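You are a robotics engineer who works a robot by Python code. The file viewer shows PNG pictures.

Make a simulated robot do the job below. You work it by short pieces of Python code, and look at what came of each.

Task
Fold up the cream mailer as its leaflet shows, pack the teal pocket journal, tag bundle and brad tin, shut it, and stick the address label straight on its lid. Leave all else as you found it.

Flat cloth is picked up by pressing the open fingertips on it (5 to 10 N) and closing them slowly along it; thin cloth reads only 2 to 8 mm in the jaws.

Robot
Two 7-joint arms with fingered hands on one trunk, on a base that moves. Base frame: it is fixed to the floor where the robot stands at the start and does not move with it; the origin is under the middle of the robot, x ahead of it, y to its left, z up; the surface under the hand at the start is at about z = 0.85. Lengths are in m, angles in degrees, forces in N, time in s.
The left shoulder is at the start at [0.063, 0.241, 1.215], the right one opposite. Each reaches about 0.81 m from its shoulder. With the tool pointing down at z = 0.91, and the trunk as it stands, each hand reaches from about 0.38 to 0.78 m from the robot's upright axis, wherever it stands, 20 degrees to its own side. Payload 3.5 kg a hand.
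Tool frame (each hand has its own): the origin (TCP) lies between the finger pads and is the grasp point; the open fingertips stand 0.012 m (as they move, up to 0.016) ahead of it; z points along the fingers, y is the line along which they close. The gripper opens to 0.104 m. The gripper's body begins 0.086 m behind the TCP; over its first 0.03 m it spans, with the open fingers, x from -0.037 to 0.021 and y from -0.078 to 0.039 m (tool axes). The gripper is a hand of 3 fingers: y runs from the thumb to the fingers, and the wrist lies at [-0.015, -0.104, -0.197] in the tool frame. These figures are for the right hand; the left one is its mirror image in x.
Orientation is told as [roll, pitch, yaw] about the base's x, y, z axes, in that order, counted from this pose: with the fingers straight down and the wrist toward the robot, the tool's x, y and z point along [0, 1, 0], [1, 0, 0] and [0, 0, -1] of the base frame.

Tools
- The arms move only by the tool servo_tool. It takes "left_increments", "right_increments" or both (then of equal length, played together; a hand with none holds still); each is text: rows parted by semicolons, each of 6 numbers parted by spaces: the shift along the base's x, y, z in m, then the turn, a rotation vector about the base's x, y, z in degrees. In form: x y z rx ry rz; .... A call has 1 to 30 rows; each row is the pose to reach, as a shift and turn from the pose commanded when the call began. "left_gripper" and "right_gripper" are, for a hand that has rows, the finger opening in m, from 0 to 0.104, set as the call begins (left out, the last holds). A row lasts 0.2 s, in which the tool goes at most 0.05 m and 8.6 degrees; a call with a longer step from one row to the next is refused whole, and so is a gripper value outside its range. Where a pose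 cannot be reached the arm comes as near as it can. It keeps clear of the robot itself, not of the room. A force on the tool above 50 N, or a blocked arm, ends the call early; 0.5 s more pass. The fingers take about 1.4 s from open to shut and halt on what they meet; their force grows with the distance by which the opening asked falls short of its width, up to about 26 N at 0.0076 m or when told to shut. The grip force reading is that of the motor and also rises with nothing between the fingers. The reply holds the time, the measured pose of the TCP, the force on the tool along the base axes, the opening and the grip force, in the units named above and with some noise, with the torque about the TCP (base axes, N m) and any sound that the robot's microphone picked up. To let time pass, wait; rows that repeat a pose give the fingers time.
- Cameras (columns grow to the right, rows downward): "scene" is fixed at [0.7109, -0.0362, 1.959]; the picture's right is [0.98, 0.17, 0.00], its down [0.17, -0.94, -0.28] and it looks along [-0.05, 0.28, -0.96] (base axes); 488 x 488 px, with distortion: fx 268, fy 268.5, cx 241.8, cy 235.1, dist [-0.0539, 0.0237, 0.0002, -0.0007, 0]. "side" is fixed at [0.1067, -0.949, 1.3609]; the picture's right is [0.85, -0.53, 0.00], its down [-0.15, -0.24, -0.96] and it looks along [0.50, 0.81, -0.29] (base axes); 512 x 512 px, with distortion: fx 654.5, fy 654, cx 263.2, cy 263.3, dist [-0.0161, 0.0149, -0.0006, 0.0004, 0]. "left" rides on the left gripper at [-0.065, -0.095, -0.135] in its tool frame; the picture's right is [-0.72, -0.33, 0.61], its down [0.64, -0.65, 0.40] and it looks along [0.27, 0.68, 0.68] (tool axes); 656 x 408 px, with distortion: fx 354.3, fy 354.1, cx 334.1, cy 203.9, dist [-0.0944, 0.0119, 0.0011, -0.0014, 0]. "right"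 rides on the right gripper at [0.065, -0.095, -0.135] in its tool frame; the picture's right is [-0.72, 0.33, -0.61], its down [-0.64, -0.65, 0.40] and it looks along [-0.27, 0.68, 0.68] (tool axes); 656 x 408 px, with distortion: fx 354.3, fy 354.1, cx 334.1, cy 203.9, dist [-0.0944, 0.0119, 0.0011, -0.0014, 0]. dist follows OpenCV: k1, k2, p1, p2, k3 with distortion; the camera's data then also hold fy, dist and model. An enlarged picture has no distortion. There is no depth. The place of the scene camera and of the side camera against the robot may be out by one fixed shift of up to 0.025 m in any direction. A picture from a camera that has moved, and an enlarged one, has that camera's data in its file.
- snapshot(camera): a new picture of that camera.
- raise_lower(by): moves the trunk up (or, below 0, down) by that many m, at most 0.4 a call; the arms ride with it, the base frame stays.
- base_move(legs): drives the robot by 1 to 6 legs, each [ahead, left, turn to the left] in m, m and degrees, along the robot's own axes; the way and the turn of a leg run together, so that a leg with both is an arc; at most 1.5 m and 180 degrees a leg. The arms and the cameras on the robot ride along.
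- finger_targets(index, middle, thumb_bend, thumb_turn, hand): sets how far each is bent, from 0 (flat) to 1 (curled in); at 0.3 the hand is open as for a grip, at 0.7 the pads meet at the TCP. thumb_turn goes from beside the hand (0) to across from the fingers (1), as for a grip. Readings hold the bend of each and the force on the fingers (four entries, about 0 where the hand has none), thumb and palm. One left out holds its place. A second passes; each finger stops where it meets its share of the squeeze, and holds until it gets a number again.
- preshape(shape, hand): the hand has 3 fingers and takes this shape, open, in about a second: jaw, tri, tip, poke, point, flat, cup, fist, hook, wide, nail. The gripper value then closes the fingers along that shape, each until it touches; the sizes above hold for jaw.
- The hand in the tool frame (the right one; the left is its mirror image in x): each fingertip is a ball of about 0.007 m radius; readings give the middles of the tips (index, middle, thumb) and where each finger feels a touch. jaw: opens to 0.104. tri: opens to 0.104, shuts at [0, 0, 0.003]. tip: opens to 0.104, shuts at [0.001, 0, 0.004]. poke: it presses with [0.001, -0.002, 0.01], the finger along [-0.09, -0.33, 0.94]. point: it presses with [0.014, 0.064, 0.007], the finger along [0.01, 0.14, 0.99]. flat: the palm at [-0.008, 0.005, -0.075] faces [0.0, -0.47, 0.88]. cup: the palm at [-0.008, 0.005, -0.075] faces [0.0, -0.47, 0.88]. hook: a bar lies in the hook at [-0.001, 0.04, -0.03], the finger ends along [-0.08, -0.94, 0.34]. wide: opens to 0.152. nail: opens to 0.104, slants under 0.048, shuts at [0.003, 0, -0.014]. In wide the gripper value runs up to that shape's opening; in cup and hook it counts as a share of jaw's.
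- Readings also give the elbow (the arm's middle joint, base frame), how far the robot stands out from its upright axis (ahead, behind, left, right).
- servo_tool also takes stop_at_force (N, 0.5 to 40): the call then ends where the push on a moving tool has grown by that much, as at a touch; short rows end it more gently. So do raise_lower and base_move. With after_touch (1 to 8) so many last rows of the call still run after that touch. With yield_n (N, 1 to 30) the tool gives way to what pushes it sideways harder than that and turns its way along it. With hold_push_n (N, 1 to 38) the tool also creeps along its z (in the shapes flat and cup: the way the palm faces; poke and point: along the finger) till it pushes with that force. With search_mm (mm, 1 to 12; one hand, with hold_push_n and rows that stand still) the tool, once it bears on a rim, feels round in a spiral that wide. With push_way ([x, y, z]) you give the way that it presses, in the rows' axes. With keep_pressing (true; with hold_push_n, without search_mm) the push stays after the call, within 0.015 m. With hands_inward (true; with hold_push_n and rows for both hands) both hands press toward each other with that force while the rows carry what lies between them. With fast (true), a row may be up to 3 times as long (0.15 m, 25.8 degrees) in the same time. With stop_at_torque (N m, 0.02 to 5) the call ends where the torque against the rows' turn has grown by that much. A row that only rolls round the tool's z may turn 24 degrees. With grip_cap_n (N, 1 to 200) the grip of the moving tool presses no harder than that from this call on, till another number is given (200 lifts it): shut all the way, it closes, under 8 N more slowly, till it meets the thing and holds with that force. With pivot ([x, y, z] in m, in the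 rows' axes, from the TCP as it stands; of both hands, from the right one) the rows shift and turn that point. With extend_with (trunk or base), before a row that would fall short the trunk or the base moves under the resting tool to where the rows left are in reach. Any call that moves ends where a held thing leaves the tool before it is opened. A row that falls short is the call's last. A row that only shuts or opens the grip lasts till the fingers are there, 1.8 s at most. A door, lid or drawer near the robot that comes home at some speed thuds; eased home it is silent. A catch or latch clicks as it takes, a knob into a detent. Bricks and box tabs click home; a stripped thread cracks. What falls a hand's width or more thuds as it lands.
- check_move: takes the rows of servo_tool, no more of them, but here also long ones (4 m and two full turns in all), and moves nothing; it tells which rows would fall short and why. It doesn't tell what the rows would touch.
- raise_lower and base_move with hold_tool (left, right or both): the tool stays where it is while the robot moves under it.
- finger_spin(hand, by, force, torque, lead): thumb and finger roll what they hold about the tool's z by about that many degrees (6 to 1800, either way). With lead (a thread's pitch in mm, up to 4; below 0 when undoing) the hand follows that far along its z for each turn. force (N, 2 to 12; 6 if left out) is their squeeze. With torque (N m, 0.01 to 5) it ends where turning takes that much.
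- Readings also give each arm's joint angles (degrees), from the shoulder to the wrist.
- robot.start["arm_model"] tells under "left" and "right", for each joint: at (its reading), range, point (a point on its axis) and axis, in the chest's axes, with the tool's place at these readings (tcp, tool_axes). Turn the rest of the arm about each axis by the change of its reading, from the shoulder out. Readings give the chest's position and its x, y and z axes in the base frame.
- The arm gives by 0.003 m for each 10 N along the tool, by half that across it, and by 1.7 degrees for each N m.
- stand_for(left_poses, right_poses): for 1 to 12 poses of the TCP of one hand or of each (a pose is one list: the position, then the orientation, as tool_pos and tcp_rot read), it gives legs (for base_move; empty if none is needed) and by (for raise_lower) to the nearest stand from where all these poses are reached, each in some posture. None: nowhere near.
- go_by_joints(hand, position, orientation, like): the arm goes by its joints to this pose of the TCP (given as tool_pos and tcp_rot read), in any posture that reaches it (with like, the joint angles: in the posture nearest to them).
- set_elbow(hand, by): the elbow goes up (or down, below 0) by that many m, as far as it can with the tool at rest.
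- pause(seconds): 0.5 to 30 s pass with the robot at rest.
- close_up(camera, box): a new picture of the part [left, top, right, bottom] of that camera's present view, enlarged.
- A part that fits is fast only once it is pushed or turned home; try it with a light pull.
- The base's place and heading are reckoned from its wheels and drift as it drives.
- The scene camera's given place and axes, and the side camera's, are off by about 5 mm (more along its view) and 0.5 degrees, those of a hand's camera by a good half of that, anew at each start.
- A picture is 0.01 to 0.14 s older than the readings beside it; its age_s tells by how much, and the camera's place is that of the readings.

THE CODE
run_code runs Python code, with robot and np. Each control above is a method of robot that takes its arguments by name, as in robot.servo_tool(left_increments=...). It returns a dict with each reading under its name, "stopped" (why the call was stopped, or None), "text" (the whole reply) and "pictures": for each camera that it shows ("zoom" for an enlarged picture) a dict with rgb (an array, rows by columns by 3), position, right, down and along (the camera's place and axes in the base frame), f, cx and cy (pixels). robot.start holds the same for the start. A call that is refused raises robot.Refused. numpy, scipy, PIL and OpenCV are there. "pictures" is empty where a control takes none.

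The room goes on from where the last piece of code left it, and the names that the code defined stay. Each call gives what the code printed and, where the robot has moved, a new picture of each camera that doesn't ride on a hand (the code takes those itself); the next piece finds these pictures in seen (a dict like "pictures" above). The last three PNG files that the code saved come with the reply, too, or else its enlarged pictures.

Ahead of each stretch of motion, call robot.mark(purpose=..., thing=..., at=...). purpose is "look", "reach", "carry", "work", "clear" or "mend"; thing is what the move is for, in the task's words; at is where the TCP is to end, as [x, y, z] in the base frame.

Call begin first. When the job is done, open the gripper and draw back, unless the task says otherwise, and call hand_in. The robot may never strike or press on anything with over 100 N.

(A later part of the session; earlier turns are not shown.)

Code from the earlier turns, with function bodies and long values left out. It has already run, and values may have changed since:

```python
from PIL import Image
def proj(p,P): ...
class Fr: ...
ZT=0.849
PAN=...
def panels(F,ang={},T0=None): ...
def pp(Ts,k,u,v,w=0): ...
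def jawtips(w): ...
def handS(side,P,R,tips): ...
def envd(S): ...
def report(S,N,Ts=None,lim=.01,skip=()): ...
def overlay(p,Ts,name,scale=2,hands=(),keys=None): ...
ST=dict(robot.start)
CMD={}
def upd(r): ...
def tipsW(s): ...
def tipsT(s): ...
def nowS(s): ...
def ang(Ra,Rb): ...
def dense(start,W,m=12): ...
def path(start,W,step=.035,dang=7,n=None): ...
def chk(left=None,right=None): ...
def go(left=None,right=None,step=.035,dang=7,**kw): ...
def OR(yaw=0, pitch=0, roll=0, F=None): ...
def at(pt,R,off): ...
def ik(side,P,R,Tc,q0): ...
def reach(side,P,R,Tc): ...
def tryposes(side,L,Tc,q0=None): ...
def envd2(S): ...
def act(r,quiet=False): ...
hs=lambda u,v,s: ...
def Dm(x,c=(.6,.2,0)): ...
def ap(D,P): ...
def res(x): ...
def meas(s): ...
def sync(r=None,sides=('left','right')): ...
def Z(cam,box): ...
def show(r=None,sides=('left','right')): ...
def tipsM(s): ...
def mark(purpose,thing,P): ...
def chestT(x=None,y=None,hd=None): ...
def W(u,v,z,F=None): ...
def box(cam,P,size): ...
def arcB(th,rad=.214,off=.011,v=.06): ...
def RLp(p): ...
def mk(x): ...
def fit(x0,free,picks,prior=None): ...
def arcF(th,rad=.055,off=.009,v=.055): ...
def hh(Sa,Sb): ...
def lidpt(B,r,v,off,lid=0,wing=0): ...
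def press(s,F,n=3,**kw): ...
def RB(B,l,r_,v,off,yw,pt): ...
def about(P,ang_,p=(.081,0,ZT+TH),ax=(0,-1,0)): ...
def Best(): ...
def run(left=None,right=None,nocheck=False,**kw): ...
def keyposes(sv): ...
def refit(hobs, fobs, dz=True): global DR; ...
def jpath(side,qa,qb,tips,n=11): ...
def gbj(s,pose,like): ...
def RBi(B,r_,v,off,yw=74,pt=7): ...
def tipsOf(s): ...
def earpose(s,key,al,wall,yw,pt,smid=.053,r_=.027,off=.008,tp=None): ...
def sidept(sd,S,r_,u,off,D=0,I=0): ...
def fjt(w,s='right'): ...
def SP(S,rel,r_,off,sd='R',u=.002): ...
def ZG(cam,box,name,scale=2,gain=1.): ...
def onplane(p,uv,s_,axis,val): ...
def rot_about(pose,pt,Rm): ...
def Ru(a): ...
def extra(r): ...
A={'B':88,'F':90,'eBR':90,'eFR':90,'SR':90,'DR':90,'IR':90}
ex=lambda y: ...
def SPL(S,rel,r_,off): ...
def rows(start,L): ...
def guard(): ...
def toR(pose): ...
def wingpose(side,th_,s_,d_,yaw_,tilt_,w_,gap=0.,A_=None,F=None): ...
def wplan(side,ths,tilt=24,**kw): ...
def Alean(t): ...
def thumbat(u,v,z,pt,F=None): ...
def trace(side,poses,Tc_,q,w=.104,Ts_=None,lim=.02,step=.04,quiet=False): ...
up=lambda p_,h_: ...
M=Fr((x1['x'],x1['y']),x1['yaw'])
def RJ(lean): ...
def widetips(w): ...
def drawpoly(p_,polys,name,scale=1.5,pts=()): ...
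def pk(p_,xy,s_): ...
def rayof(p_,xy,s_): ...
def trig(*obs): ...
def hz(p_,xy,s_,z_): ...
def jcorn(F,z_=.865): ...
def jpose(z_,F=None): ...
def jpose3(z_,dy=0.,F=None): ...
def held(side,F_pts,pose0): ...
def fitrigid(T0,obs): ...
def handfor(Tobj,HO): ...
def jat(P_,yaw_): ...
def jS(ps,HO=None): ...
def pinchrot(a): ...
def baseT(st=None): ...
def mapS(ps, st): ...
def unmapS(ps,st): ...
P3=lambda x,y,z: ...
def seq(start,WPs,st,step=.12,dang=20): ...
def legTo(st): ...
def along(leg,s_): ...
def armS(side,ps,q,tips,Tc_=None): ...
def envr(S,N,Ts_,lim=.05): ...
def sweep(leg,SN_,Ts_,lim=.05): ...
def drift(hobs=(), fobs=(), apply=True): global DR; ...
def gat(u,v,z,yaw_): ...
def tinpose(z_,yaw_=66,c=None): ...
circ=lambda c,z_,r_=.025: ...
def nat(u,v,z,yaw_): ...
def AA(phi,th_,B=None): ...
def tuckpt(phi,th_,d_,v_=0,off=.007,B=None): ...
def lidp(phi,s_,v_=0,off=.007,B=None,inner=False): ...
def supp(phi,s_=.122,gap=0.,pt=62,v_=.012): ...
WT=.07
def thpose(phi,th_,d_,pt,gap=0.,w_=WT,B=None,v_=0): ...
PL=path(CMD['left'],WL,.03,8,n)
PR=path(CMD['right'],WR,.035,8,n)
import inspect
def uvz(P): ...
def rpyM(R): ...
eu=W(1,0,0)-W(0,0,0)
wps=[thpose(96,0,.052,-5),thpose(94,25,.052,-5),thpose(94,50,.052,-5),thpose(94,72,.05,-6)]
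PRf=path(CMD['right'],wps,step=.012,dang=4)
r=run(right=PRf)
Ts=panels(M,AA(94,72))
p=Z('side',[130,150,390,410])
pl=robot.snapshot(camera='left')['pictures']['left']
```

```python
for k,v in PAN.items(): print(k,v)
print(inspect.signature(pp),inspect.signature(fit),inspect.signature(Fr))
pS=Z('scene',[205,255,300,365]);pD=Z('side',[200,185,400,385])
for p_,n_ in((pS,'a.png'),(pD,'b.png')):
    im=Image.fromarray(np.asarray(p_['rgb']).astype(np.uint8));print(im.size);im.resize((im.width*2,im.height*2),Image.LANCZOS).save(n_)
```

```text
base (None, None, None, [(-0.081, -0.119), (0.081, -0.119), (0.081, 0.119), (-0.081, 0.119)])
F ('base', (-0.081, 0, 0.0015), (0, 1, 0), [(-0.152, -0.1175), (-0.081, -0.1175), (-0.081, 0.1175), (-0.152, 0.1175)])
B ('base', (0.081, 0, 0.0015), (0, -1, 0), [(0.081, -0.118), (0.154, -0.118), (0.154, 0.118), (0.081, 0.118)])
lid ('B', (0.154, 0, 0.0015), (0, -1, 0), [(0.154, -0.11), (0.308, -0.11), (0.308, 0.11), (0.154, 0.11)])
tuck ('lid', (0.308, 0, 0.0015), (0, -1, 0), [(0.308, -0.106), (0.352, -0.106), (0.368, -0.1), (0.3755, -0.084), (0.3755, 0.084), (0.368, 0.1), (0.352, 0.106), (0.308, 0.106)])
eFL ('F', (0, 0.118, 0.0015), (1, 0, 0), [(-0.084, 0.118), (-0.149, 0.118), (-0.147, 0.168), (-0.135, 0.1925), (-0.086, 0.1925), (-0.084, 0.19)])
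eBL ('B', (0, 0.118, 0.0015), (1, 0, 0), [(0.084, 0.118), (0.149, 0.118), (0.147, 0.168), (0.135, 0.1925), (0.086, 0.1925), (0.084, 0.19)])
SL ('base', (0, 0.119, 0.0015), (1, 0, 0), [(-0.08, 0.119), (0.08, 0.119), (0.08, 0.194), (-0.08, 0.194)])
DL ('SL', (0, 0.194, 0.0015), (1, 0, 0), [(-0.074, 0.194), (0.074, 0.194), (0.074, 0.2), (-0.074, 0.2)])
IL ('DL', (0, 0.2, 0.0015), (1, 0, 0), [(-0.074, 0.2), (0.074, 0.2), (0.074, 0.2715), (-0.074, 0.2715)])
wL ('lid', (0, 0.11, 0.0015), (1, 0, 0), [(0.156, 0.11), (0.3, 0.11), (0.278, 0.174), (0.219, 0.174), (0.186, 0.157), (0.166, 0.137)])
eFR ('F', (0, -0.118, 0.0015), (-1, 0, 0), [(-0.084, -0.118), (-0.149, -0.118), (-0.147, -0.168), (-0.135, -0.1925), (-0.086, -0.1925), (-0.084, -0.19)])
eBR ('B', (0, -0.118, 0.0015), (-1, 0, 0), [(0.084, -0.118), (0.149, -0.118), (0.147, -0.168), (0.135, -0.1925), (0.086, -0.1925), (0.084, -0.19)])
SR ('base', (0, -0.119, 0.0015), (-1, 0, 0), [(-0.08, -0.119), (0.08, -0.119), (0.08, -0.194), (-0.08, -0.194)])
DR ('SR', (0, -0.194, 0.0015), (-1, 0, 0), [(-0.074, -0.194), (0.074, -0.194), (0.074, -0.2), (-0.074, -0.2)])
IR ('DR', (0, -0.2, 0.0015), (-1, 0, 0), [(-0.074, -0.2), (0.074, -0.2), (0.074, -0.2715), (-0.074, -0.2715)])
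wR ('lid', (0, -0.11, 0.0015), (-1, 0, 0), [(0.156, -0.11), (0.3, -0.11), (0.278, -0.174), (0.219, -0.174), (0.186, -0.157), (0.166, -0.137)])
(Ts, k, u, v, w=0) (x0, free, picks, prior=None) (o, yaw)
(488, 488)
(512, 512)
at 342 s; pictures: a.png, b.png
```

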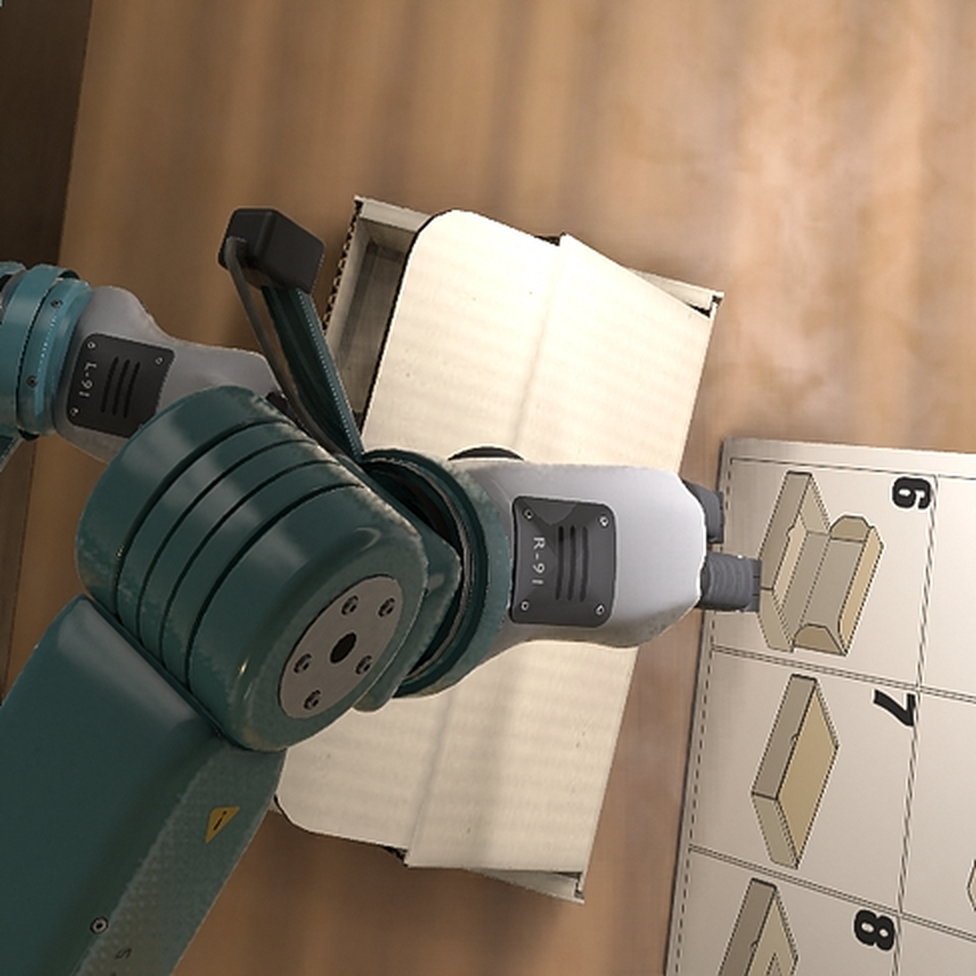

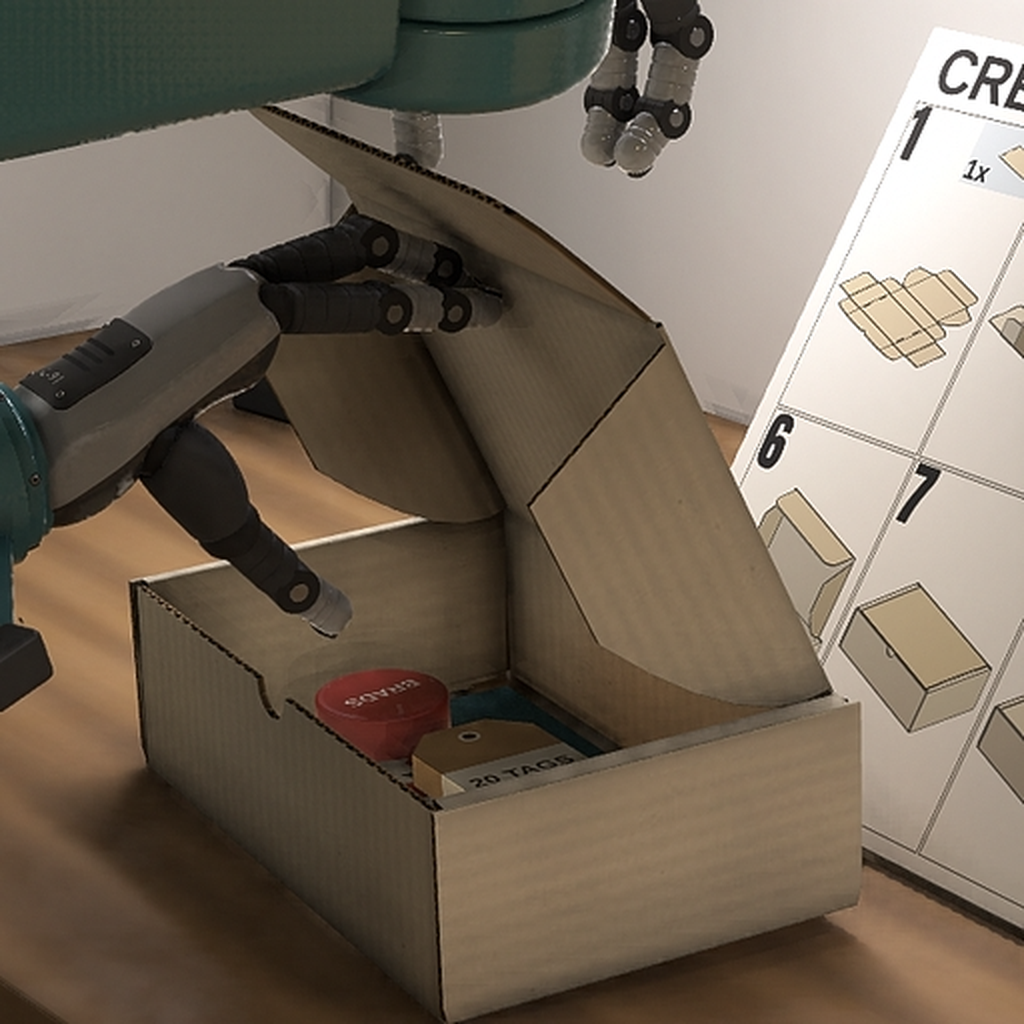

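```python
from scipy.optimize import least_squares
from scipy.spatial.transform import Rotation as Rot_
def T6(x):
    T_=np.eye(4);T_[:3,:3]=Rot_.from_euler('ZYX',[x[2],x[4],x[5]],degrees=True).as_matrix();T_[:3,3]=[x[0],x[1],ZT+x[3]];return T_
T00=panels(M,A)['base'];print(T00.round(4))
def mod(x,ang0=None):
    a_=dict(A if ang0 is None else ang0,B=x[6],lid=180-x[6]-x[7],tuck=x[8],wL=x[9],wR=x[10])
    Tq=panels(Fr((0,0),0),a_);G=T6(x)@np.linalg.inv(np.array([[1,0,0,0],[0,1,0,0],[0,0,1,ZT],[0,0,0,1.]]))
    return {k:G@v for k,v in Tq.items()}
NM=['x','y','yaw','z','pitch','roll','B','phi','theta','wL','wR']
def fit6(x0,free,obs,prior=None):
    x0=np.array(x0,float);idx=[NM.index(f) for f in free]
    def res(z_):
        x=x0.copy();x[idx]=z_;Tq=mod(x);o=[]
        for p_,px,s_,k,a,b,w_ in obs:
            q=(proj(p_,pp(Tq,k,a,b,w_))[0]+.5)*s_-.5
            d_=np.dot(pp(Tq,k,a,b,w_)-p_['position'],p_['along'])
            o+=list((q-px)/s_/p_['f']*d_*1000)
        for k,(v_,sd) in (prior or {}).items(): o.append((x[NM.index(k)]-v_)/sd)
        return o
    s=least_squares(res,x0[idx]);x=x0.copy();x[idx]=s.x
    print({n_:round(float(v_),4 if n_ in'xyz' else 1) for n_,v_ in zip(NM,x)});print(np.round(s.fun,1));return x
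obs=[(pD,(443,1020),2,'SR',-.08,-.119,0),(pD,(436,811),2,'SR',-.08,-.194,0),(pD,(860,704),2,'SR',.08,-.194,0),(pD,(858,905),2,'SR',.08,-.119,0),
(pD,(131,582),2,'SL',-.08,.194,0),(pD,(146,762),2,'SL',-.08,.119,0),(pD,(662,325),2,'lid',.308,-.11,0),(pD,(528,505),2,'wR',.278,-.174,0),(pD,(600,643),2,'wR',.219,-.174,0),(pD,(316,468),2,'wL',.219,.174,.003),
(pD,(514,212),2,'tuck',.3755,-.084,0),
(pS,(357,196),2,'SL',-.08,.194,0),(pS,(724,293),2,'SL',.08,.194,0),(pS,(583,902),2,'SR',.08,-.194,0),(pS,(566,233),2,'lid',.308,.11,0),(pS,(406,864),2,'lid',.308,-.11,0),(pS,(415,237),2,'tuck',.3755,.084,0)]
X=fit6([.72,-.03,-2,0,0,0,87,68,35,95,96],NM,obs,{'B':(87,2)})
Ts=mod(X);overlay(pS,Ts,'a.png',2);overlay(pD,Ts,'b.png',2)
```

```text
[[ 0.9958 -0.0919  0.      0.6559]
 [ 0.0919  0.9958  0.     -0.0315]
 [ 0.      0.      1.      0.8505]
 [ 0.      0.      0.      1.    ]]
{'x': 0.7368, 'y': -0.0274, 'yaw': -5.1, 'z': 0.0036, 'pitch': -3.5, 'roll': -0.0, 'B': 87.7, 'phi': 62.7, 'theta': 17.9, 'wL': 77.3, 'wR': 110.8}
[ 0.8  0.9 -0.1 -0.3 -1.  -1.7 -0.2 -1.2  0.3 -0.9 -0.2  0.1  1.1  4.2 -1.1  1.   0.3 -0.6 -1.6  1.1 -8.5 -4.2 -0.5  1.2 -1.   0.8  1.1 -1.8  1.6  1.3  3.7
 -0.3  1.9  6.5  0.4]
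at 342 s; pictures: a.png, b.png
```

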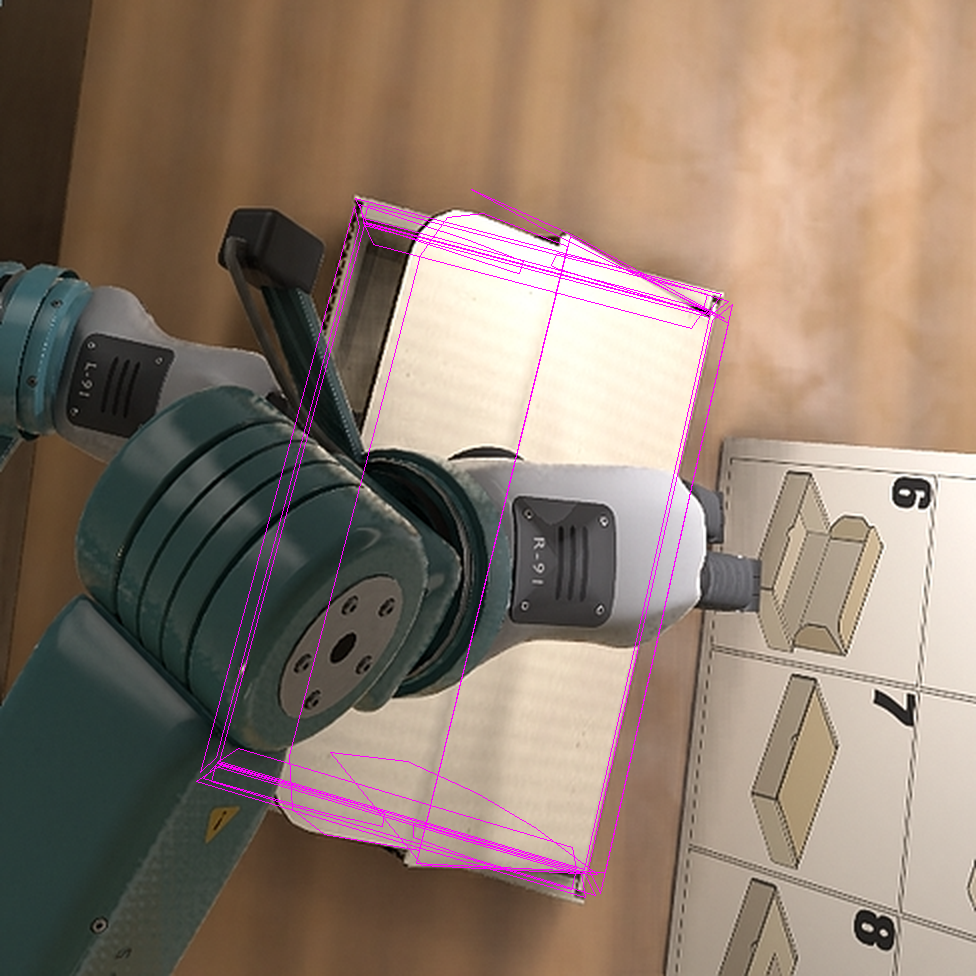

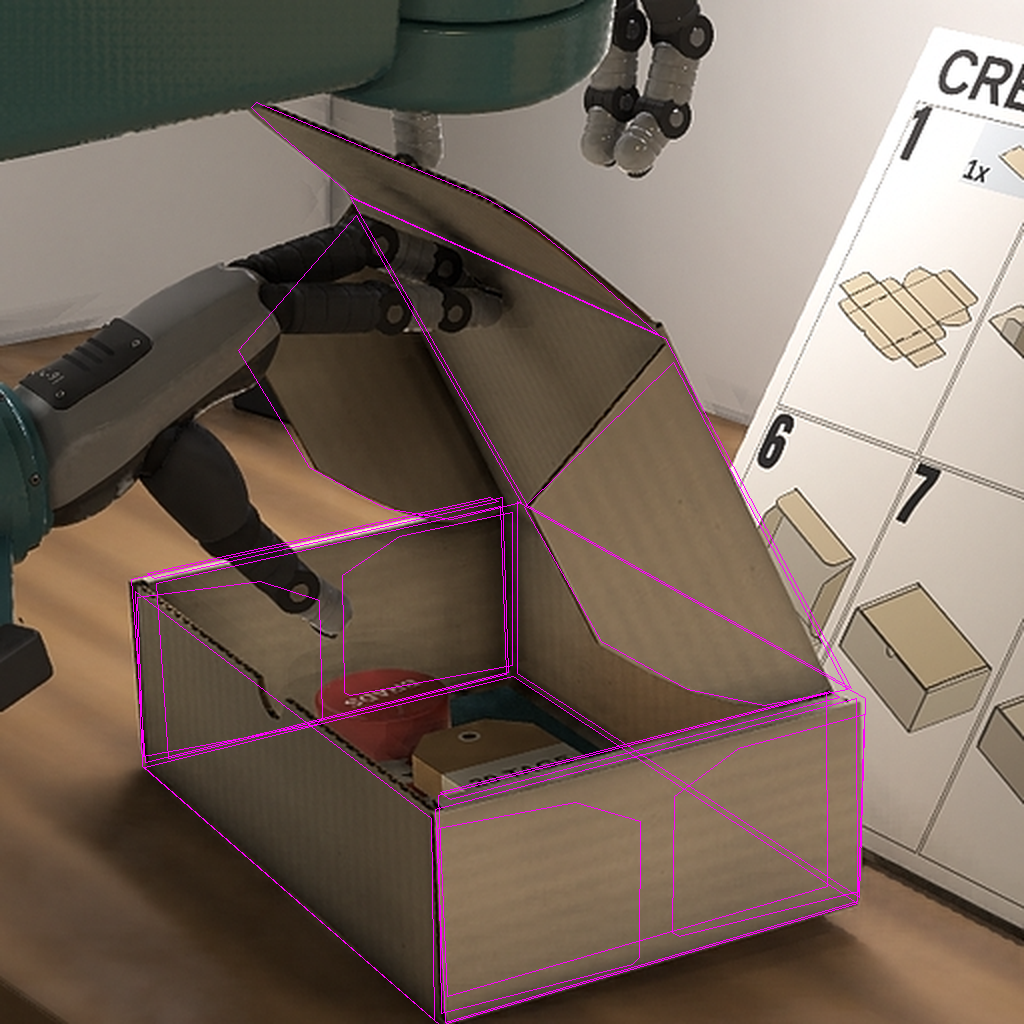

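```python
obs2=[o for o in obs if o[3]!='tuck']+[(pD,(256,107),2,'tuck',.3755,.084,0),(pD,(470,191),2,'tuck',.3755,-.084,0)]
X=fit6(X,NM,obs2,{'B':(87,2)})
Ts=mod(X)
M_old=M;M=Fr((X[0],X[1]),X[2])
def loc(Ts,k,P): return ((np.linalg.inv(Ts[k])@np.r_[P,1])[:3]*1000).round(1)
def touchW(s):
    P,R=meas(s) if meas.__code__.co_argcount==1 else meas(ST,s)
    return [None if t is None else P+R@np.array(t) for t in ST.get(s+'_touch',[None]*3)]
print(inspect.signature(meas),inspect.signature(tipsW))
print([k for k in ST])
for s in('left','right'):
    for t in tipsW(s): print(s,'tip',uvz(t),'lid',loc(Ts,'lid',t),'tuck',loc(Ts,'tuck',t))
print('crease',uvz(pp(Ts,'lid',.308,0,0)),'hinge',uvz(pp(Ts,'lid',.154,0,0)),'tip',uvz(pp(Ts,'tuck',.3755,0,0)))
S,N=nowS('left')
for s_,n_ in zip(S,N): print(n_,uvz(s_[:3]),round(s_[3]*1000,1))
```

```text
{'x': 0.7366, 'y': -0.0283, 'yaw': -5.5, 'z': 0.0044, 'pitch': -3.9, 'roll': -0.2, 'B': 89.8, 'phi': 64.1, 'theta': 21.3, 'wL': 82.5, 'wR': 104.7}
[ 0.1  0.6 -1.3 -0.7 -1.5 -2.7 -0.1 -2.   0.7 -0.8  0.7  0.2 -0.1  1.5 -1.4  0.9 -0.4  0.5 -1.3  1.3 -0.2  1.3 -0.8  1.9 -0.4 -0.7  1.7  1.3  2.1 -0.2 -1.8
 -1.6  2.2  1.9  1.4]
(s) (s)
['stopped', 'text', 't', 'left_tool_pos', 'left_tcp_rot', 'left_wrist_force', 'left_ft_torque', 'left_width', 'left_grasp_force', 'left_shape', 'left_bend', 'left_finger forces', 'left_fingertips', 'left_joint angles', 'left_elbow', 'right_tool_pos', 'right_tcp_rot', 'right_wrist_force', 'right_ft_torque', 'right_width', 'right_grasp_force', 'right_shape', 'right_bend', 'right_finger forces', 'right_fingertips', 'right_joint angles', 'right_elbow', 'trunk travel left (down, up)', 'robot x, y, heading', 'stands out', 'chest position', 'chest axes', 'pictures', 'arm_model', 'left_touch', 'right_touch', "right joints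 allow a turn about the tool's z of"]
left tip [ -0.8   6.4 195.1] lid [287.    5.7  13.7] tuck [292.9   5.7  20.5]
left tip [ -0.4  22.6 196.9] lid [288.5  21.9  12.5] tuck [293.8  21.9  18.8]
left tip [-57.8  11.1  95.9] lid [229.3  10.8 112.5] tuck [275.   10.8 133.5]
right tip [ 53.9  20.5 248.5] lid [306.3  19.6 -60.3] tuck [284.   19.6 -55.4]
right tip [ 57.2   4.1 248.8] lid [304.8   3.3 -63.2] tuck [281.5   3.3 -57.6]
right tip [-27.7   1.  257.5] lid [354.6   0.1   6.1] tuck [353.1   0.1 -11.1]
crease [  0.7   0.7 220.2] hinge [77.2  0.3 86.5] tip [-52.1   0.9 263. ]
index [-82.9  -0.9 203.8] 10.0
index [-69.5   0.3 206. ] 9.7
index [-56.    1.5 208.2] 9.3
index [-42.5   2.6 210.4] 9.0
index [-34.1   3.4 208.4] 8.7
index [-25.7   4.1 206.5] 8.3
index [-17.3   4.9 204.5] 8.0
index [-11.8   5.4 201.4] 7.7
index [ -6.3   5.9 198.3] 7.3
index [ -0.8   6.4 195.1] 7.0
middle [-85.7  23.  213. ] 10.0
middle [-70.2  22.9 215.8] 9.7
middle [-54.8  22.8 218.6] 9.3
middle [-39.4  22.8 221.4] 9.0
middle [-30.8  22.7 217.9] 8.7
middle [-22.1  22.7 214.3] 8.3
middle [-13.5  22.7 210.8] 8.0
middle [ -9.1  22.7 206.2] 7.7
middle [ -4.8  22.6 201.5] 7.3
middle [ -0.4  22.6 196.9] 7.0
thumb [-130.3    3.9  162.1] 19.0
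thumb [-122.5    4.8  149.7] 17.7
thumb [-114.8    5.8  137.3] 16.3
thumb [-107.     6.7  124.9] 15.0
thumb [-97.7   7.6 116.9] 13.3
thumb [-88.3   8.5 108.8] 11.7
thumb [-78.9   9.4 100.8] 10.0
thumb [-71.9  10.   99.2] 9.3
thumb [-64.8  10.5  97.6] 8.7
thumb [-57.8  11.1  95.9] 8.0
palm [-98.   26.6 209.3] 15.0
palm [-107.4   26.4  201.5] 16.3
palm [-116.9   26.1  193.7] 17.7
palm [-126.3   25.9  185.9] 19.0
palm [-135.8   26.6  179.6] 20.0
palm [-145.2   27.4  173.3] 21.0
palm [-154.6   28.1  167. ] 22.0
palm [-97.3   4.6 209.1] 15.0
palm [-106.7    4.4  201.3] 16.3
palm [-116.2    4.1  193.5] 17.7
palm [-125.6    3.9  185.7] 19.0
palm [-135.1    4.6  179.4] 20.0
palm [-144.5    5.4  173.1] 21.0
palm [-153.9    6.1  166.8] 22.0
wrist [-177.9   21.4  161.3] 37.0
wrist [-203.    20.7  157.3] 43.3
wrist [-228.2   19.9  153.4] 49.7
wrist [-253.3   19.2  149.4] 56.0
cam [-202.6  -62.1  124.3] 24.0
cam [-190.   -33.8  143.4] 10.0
at 342 s; pictures: none, as the robot has not moved
```

```python
for w in(.06,.104,.12,.135,.152): print(w,jawtips(w).tolist())
print(ST['left_fingertips'],ST['left_bend'],ST['left_shape'])
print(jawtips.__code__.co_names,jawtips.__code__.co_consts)
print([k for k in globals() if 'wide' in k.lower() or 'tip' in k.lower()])
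p=Z('side',[225,235,285,315]);Image.fromarray(np.asarray(p['rgb']).astype(np.uint8)).resize((900,900),Image.LANCZOS).save('a.png')
pl=Z('left',[250,8,650,408]);Image.fromarray(np.asarray(pl['rgb']).astype(np.uint8)).save('b.png')
pr=robot.snapshot(camera='right')['pictures']['right'];Image.fromarray(np.asarray(pr['rgb']).astype(np.uint8)).save('c.png')
```

```text
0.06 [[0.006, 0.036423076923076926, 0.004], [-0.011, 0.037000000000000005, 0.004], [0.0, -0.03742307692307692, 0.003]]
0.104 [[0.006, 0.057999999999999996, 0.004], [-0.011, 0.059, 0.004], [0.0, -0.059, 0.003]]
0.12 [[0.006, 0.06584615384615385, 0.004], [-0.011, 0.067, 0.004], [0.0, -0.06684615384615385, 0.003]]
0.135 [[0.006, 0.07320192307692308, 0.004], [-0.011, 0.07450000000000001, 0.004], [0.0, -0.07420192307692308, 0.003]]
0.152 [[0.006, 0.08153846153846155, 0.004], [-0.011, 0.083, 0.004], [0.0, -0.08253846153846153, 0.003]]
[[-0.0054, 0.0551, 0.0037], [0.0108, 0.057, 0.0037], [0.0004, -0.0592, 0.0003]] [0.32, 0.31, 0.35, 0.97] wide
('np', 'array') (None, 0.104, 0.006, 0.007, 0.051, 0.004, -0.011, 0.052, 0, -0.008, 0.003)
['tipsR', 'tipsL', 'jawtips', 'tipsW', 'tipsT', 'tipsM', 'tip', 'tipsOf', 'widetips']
at 342 s; pictures: a.png, b.png, c.png
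```

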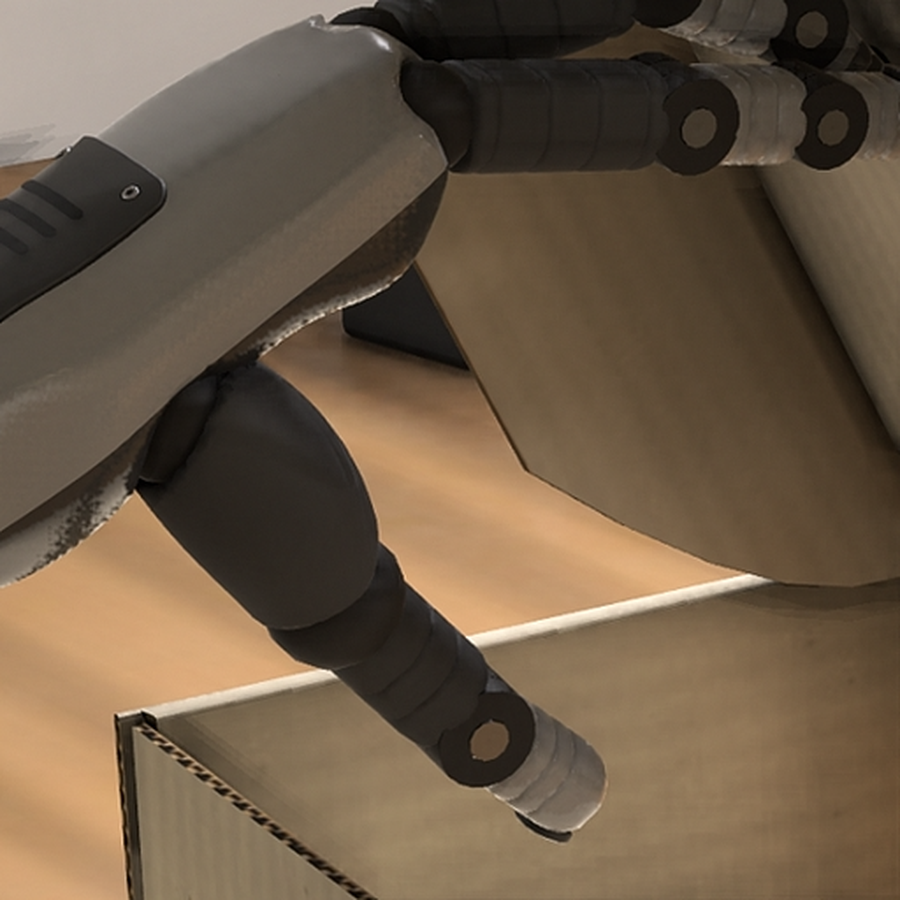

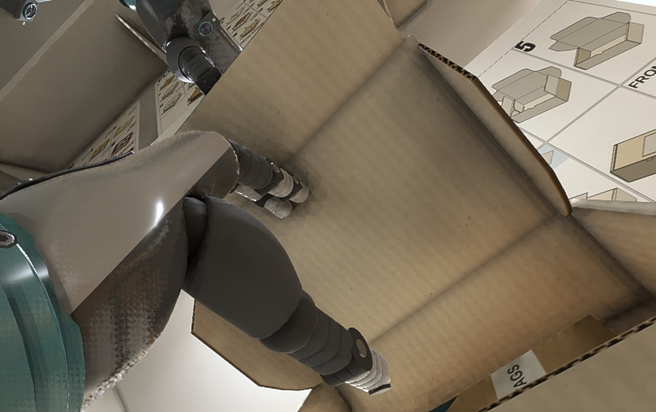

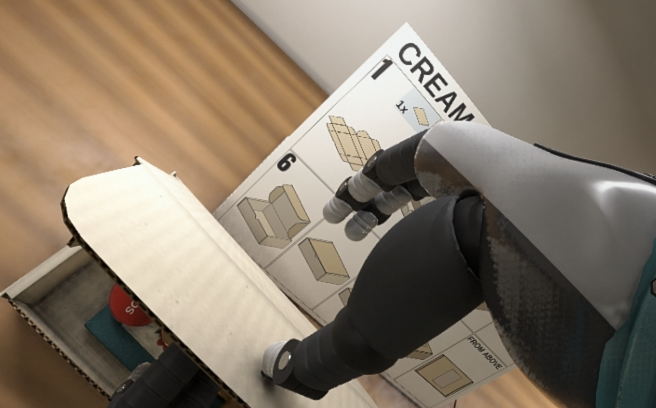

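```python
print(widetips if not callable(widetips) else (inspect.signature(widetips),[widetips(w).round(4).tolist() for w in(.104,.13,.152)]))
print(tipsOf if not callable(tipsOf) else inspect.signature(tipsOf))
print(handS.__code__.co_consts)
```

```text
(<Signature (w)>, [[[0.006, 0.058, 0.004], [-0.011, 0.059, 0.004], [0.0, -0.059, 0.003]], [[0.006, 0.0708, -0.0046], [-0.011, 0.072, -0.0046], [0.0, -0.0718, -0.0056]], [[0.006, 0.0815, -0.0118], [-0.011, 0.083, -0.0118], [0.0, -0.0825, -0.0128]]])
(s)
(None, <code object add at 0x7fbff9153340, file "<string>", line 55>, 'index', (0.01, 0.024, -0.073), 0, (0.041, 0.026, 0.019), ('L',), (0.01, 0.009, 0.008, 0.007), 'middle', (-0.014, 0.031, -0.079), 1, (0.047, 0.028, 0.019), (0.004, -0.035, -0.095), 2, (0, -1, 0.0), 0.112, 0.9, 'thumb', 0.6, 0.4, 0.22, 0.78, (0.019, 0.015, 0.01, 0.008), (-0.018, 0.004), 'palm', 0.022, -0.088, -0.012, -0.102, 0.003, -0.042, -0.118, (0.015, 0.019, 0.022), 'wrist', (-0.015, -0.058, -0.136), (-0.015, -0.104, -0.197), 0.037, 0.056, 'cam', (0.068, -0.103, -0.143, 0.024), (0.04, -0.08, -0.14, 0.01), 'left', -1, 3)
at 342 s; pictures: none, as the robot has not moved
```

```python
A=dict(A,B=88,lid=180-88-64,tuck=21)
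VH=.024
def hookpose(phi,s_,zt=.060,w_=.152,v_=VH,gap=0.):
    tp=widetips(w_)*[-1,1,1];fm=tp[:2].mean(0)
    best=None
    for pt in np.arange(35,75,.25):
        ps=at(lidp(phi,s_,v_,.0085+gap,inner=True),OR(0,pt,0),fm);th_=ps[0]+ps[1]@tp[2]
        e=abs(th_[2]-ZT-zt)
        if best is None or e<best[0]: best=(e,pt,ps,th_)
    return best[2],best[1],uvz(best[3])
for phi,s_ in((70,.125),(72,.125),(75,.12),(75,.125),(78,.115)):
    ps,pt,th_=hookpose(phi,s_);print(phi,s_,pt,uvz(ps[0]),th_)
    for tht in(60,70,80):
        print('   ',tht,report(*handS('left',ps[0],ps[1],widetips(.152)*[-1,1,1]),panels(M,AA(phi,tht)),lim=.012))
print(tipsT('left'))
```

```text
70 0.125 52.5 [ -9.3  21.5 117.5] [-69.7  21.5  59.9]
    60 {'F': ('thumb', -9), 'lid': ('middle', 2), 'tuck': ('middle', 10)}
    70 {'F': ('thumb', -9), 'lid': ('middle', 2), 'tuck': ('middle', 3)}
    80 {'F': ('thumb', -9), 'lid': ('middle', 2), 'tuck': ('middle', -5)}
72 0.125 53.5 [ -4.   21.5 118.6] [-63.4  21.5  59.9]
    60 {'F': ('thumb', -10), 'lid': ('middle', 2), 'tuck': ('middle', 12)}
    70 {'F': ('thumb', -10), 'lid': ('middle', 2), 'tuck': ('middle', 5)}
    80 {'F': ('thumb', -10), 'lid': ('middle', 2), 'tuck': ('middle', -3)}
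75 0.12 52.0 [  1.5  21.5 117.2] [-59.4  21.5  60. ]
    60 {'F': ('thumb', -7), 'lid': ('middle', 2)}
    70 {'F': ('thumb', -7), 'lid': ('middle', 2), 'tuck': ('middle', 11)}
    80 {'F': ('thumb', -7), 'lid': ('middle', 2), 'tuck': ('middle', 3)}
75 0.125 54.75 [  3.7  21.5 120.1] [-54.4  21.5  60.1]
    60 {'F': ('thumb', -7), 'lid': ('middle', 2)}
    70 {'F': ('thumb', -7), 'lid': ('middle', 2), 'tuck': ('middle', 8)}
    80 {'F': ('thumb', -7), 'lid': ('middle', 2), 'tuck': ('middle', 0)}
78 0.115 50.5 [  6.7  21.5 115.4] [-55.7  21.5  59.8]
    60 {'F': ('thumb', -6), 'lid': ('middle', 2)}
    70 {'F': ('thumb', -6), 'lid': ('middle', 2)}
    80 {'F': ('thumb', -6), 'lid': ('middle', 2), 'tuck': ('middle', 9)}
[[ 0.0054  0.0551  0.0037]
 [-0.0108  0.057   0.0037]
 [-0.0004 -0.0592  0.0003]]
at 342 s; pictures: none, as the robot has not moved
```

```python
P_,R_=meas('left')
def inplane(p_,px,s_,P_,R_,x_=0.):
    o,d_=rayof(p_,px,s_);o2=R_.T@(o-P_);d2=R_.T@d_;t_=(x_-o2[0])/d2[0];return ((o2+t_*d2)*1000).round(1)
sc=900/512
for n_,px,x_ in(('IP hub',(488,740),.008),('tipc',(565,795),0),('nail end',(570,840),0),('IP back',(455,778),0),('prox back',(380,705),0),('mcp back',(285,650),0),('base back',(150,500),0),('IP front',(530,700),0),('prox front',(420,610),0),('idx pip',(700,125),.013),('idx dip',(830,124),.013),('idx base',(440,115),.008),('mid pip',(665,2),-.005),('mid dip',(812,28),-.004)):
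    print(n_,inplane(p,px,sc,P_,R_,x_))
S,N=nowS('left')
for s_,n_ in zip(S,N):
    if n_=='thumb': print((R_.T@(s_[:3]-P_)*1000).round(1),s_[3])
```

```text
IP hub [  8.  -57.8  -8.1]
tipc [  0.  -60.5   4.4]
nail end [ -0.  -67.    8.9]
IP back [  0.  -64.4 -16. ]
prox back [  0.  -57.9 -34.5]
mcp back [  0.  -55.3 -54.6]
base back [ -0.  -41.4 -87.8]
IP front [  0.  -48.5  -9.4]
prox front [  0.  -41.7 -35.2]
idx pip [ 13.   45.4 -17.8]
idx dip [13.  54.2  4.5]
idx base [  8.   30.1 -65.2]
mid pip [ -5.   60.7 -44.8]
mid dip [ -4.   66.7 -17.5]
[ -4. -35. -95.] 0.019
[ -3.4 -42.3 -82.3] 0.017666666666666667
[ -2.8 -49.6 -69.6] 0.01633333333333333
[ -2.2 -56.9 -56.9] 0.015
[ -1.7 -59.6 -44.8] 0.013333333333333332
[ -1.1 -62.2 -32.7] 0.011666666666666665
[ -0.6 -64.9 -20.7] 0.01
[ -0.2 -63.  -13.7] 0.009333333333333334
[  0.1 -61.1  -6.7] 0.008666666666666666
[  0.4 -59.2   0.3] 0.008
at 342 s; pictures: none, as the robot has not moved
```

```python
def thp(phi,th_,d_,pt,gap=0.,v_=VH,yw=5.3,w_=WT): return at(tuckpt(phi,th_,d_,v_,.009+gap),OR(yw-M.yaw,pt,0),jawtips(w_)[2])
hk,pt_,th_=hookpose(76,.121);print(pt_,th_,uvz(hk[0]))
r1=[thp(63,6,.052,-6,gap=.002,v_=.008),thp(70,4,.055,-5,gap=.002,v_=.018),thp(77,3,.056,-5,gap=.001)]
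PR=path(CMD['right'],r1,n=5);PR=PR+[PR[-1]]
PL=[CMD['left']]+path(CMD['left'],[hk],n=5)
for a,b in zip(PL,PR):
    print(uvz(a[0]),uvz(a[0]+a[1]@np.array([0,.058,.004])),'|',uvz(b[0]+b[1]@jawtips(WT)[2]))
mark('mend','mailer',hk[0])
r=run(left=PL,right=PR);print(extra(r))
pS=Z('scene',[205,255,300,365]);pD=Z('side',[200,175,410,385])
Ts=panels(M,AA(76,3));overlay(pS,Ts,'a.png',2);overlay(pD,Ts,'b.png',2)
```

```text
53.0 [-55.4  21.5  59.9] [  4.5  21.5 118.1]
[-26.8  13.3 148.4] [  4.   14.8 197.7] | [-13.4   4.5 260.4]
[-20.5  15.  142.3] [ 11.8  16.2 190.7] | [  1.   10.2 265.9]
[-14.3  16.6 136.3] [ 19.5  17.5 183.6] | [ 14.2  16.  273.5]
[ -8.   18.2 130.2] [ 27.3  18.9 176.4] | [ 28.9  20.5 279.1]
[ -1.7  19.9 124.2] [ 35.   20.2 169.3] | [ 44.5  24.  283. ]
[  4.5  21.5 118.1] [ 42.6  21.5 162. ] | [ 44.5  24.  283. ]
t 343.7 stopped: None
  left uvz [  5.   21.2 118. ] F [0.4, -0.1, 0.7] w 0.0978 ff [0.0, 0.1, 0.0, 0.0, 0.0, 0.0] el [0.46 0.28 1.1 ] err [ 0.4 -0.3 -0.1] 0.1
  right uvz [ 84.2  33.3 281. ] F [0.2, -0.2, -1.1] w 0.0691 ff [0.0, 0.0, 0.1, 0.0, 0.1, 0.0] el [ 0.53 -0.21  1.27] err [-1.9  1.5 -1.3] 0.4
[]
at 344 s; pictures: scene, side, a.png, b.png
```

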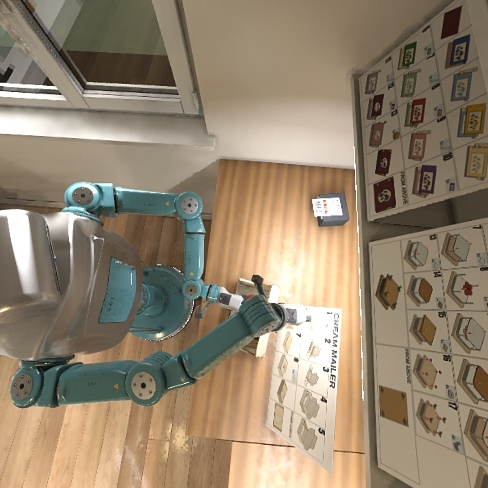

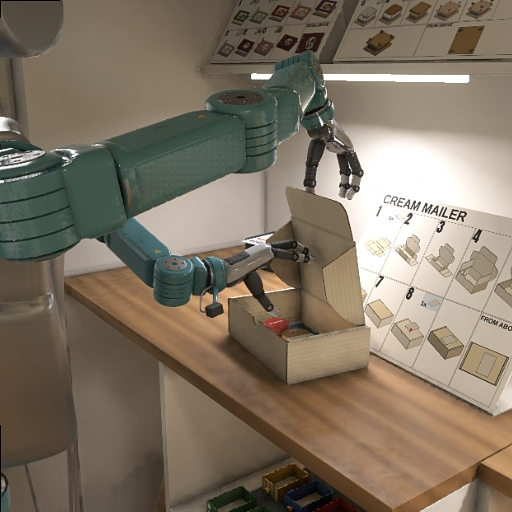

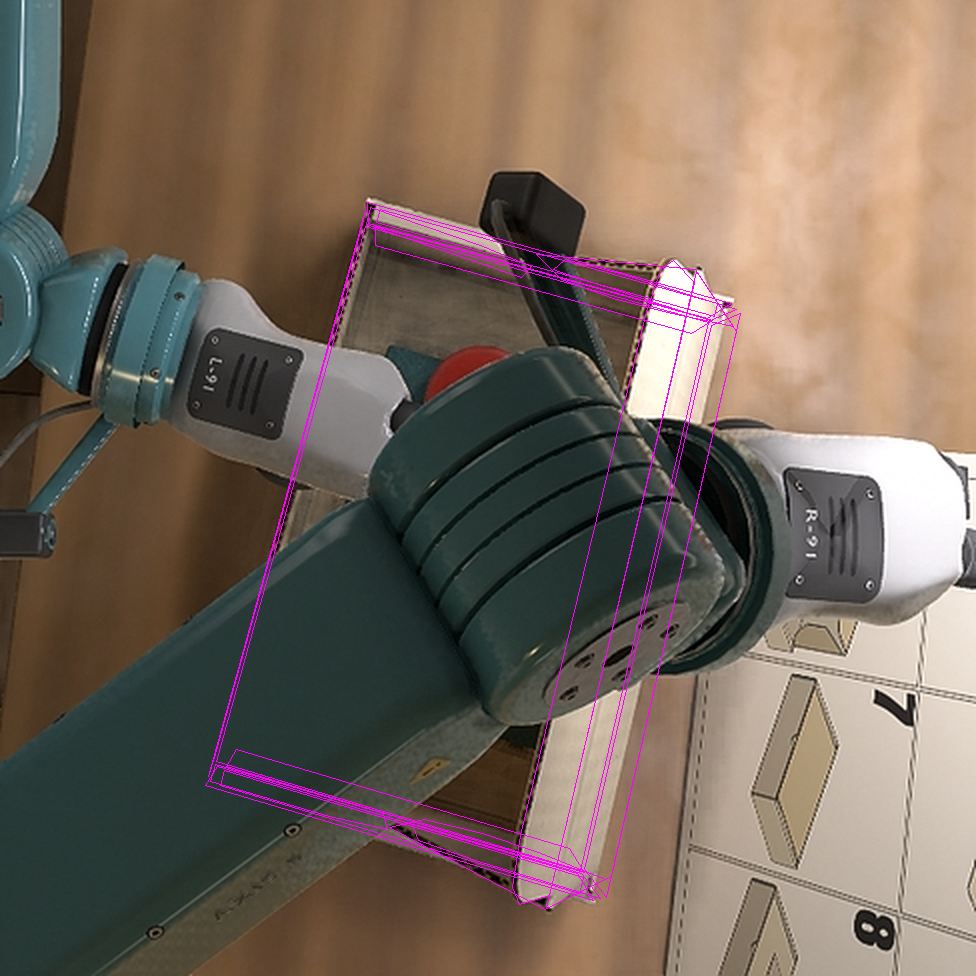

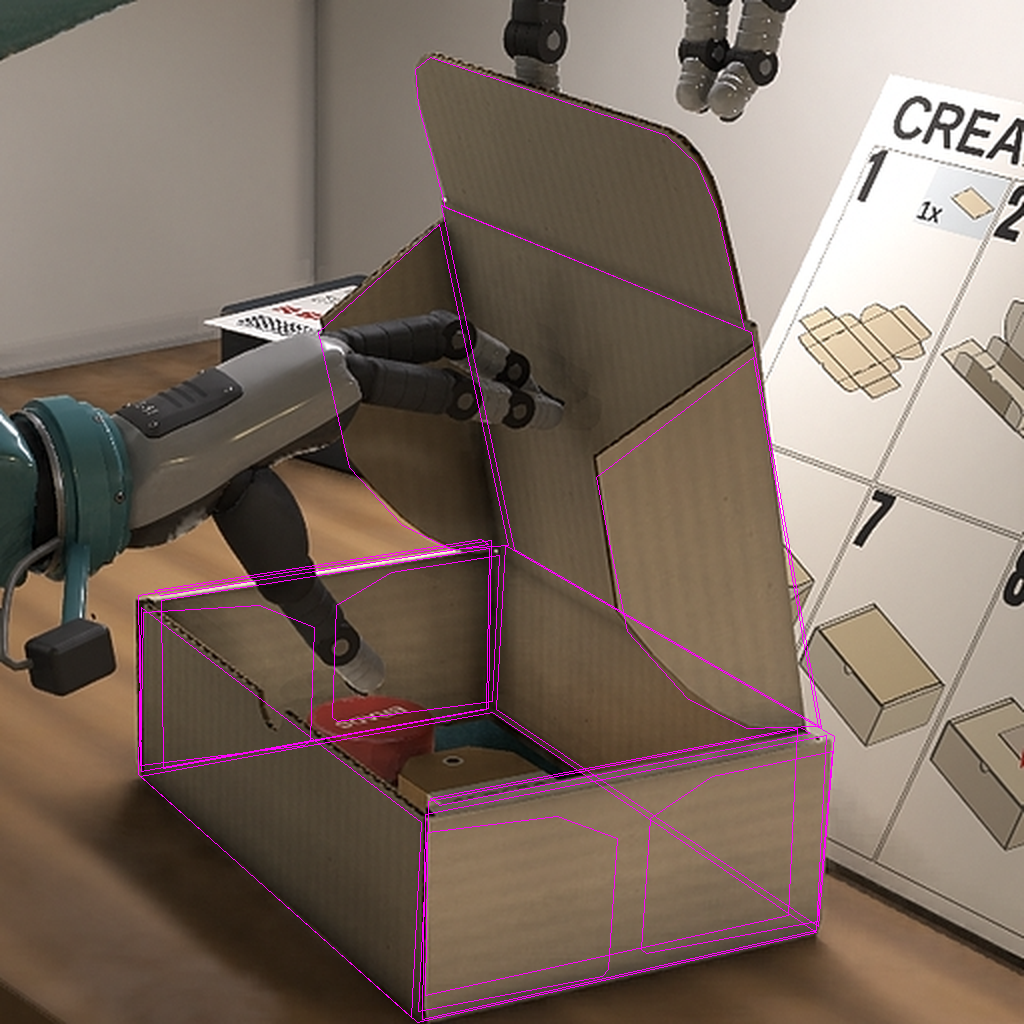

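```python
hk2=(hk[0]-(W(1,0,0)-W(0,0,0))*.002,hk[1])
r=run(left=[hk2,hk2],lg=.152);print(extra(r));print(ST['left_fingertips'])
pS=Z('scene',[205,255,300,365]);pD=Z('side',[200,175,410,385])
A=dict(A,B=93);Ts=panels(M,AA(77,3));overlay(pD,Ts,'b.png',2,keys=['lid','tuck','F','SR'])
for s in('left','right'):
    for t in tipsW(s): print(s,'tip',uvz(t),'lid',loc(Ts,'lid',t),'tuck',loc(Ts,'tuck',t))
pl=robot.snapshot(camera='left')['pictures']['left'];Image.fromarray(np.asarray(pl['rgb']).astype(np.uint8)).save('c.png')
```

```text
t 346.9 stopped: None
  left uvz [  1.5  22.  118.3] F [0.1, 0.2, 0.8] w 0.1495 ff [0.1, 0.0, 0.1, 0.1, 0.0, 0.0] el [0.46 0.28 1.09] err [-1.   0.6  0.2] 0.1
  right uvz [ 84.3  33.6 280.3] F [-0.1, -1.2, 0.0] w 0.0695 ff [0.1, 0.0, 0.1, 0.1, 0.3, 0.0] el [ 0.53 -0.2   1.27] err [-1.7  1.8 -2. ] 0.2
[]
[[-0.0059, 0.0809, -0.0136], [0.0118, 0.0833, -0.0127], [0.0006, -0.0829, -0.0144]]
left tip [ 39.3  16.  191.1] lid [274.7  16.   12.5] tuck [275.4  16.   14.2]
left tip [ 41.5  33.7 192.5] lid [275.6  33.7  10.1] tuck [276.1  33.7  11.8]
left tip [-59.9  22.7  60.8] lid [170.1  22.7 138.5] tuck [177.4  22.7 145.5]
right tip [123.8  47.1 272.9] lid [335.4  47.1 -88.3] tuck [330.7  47.1 -89.6]
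right tip [127.2  30.7 273.1] lid [334.9  30.7 -91.6] tuck [330.   30.7 -92.8]
right tip [ 41.7  25.8 281. ] lid [361.8  25.8 -10.1] tuck [361.1  25.8 -12.9]
at 347 s; pictures: scene, side, b.png, c.png
```

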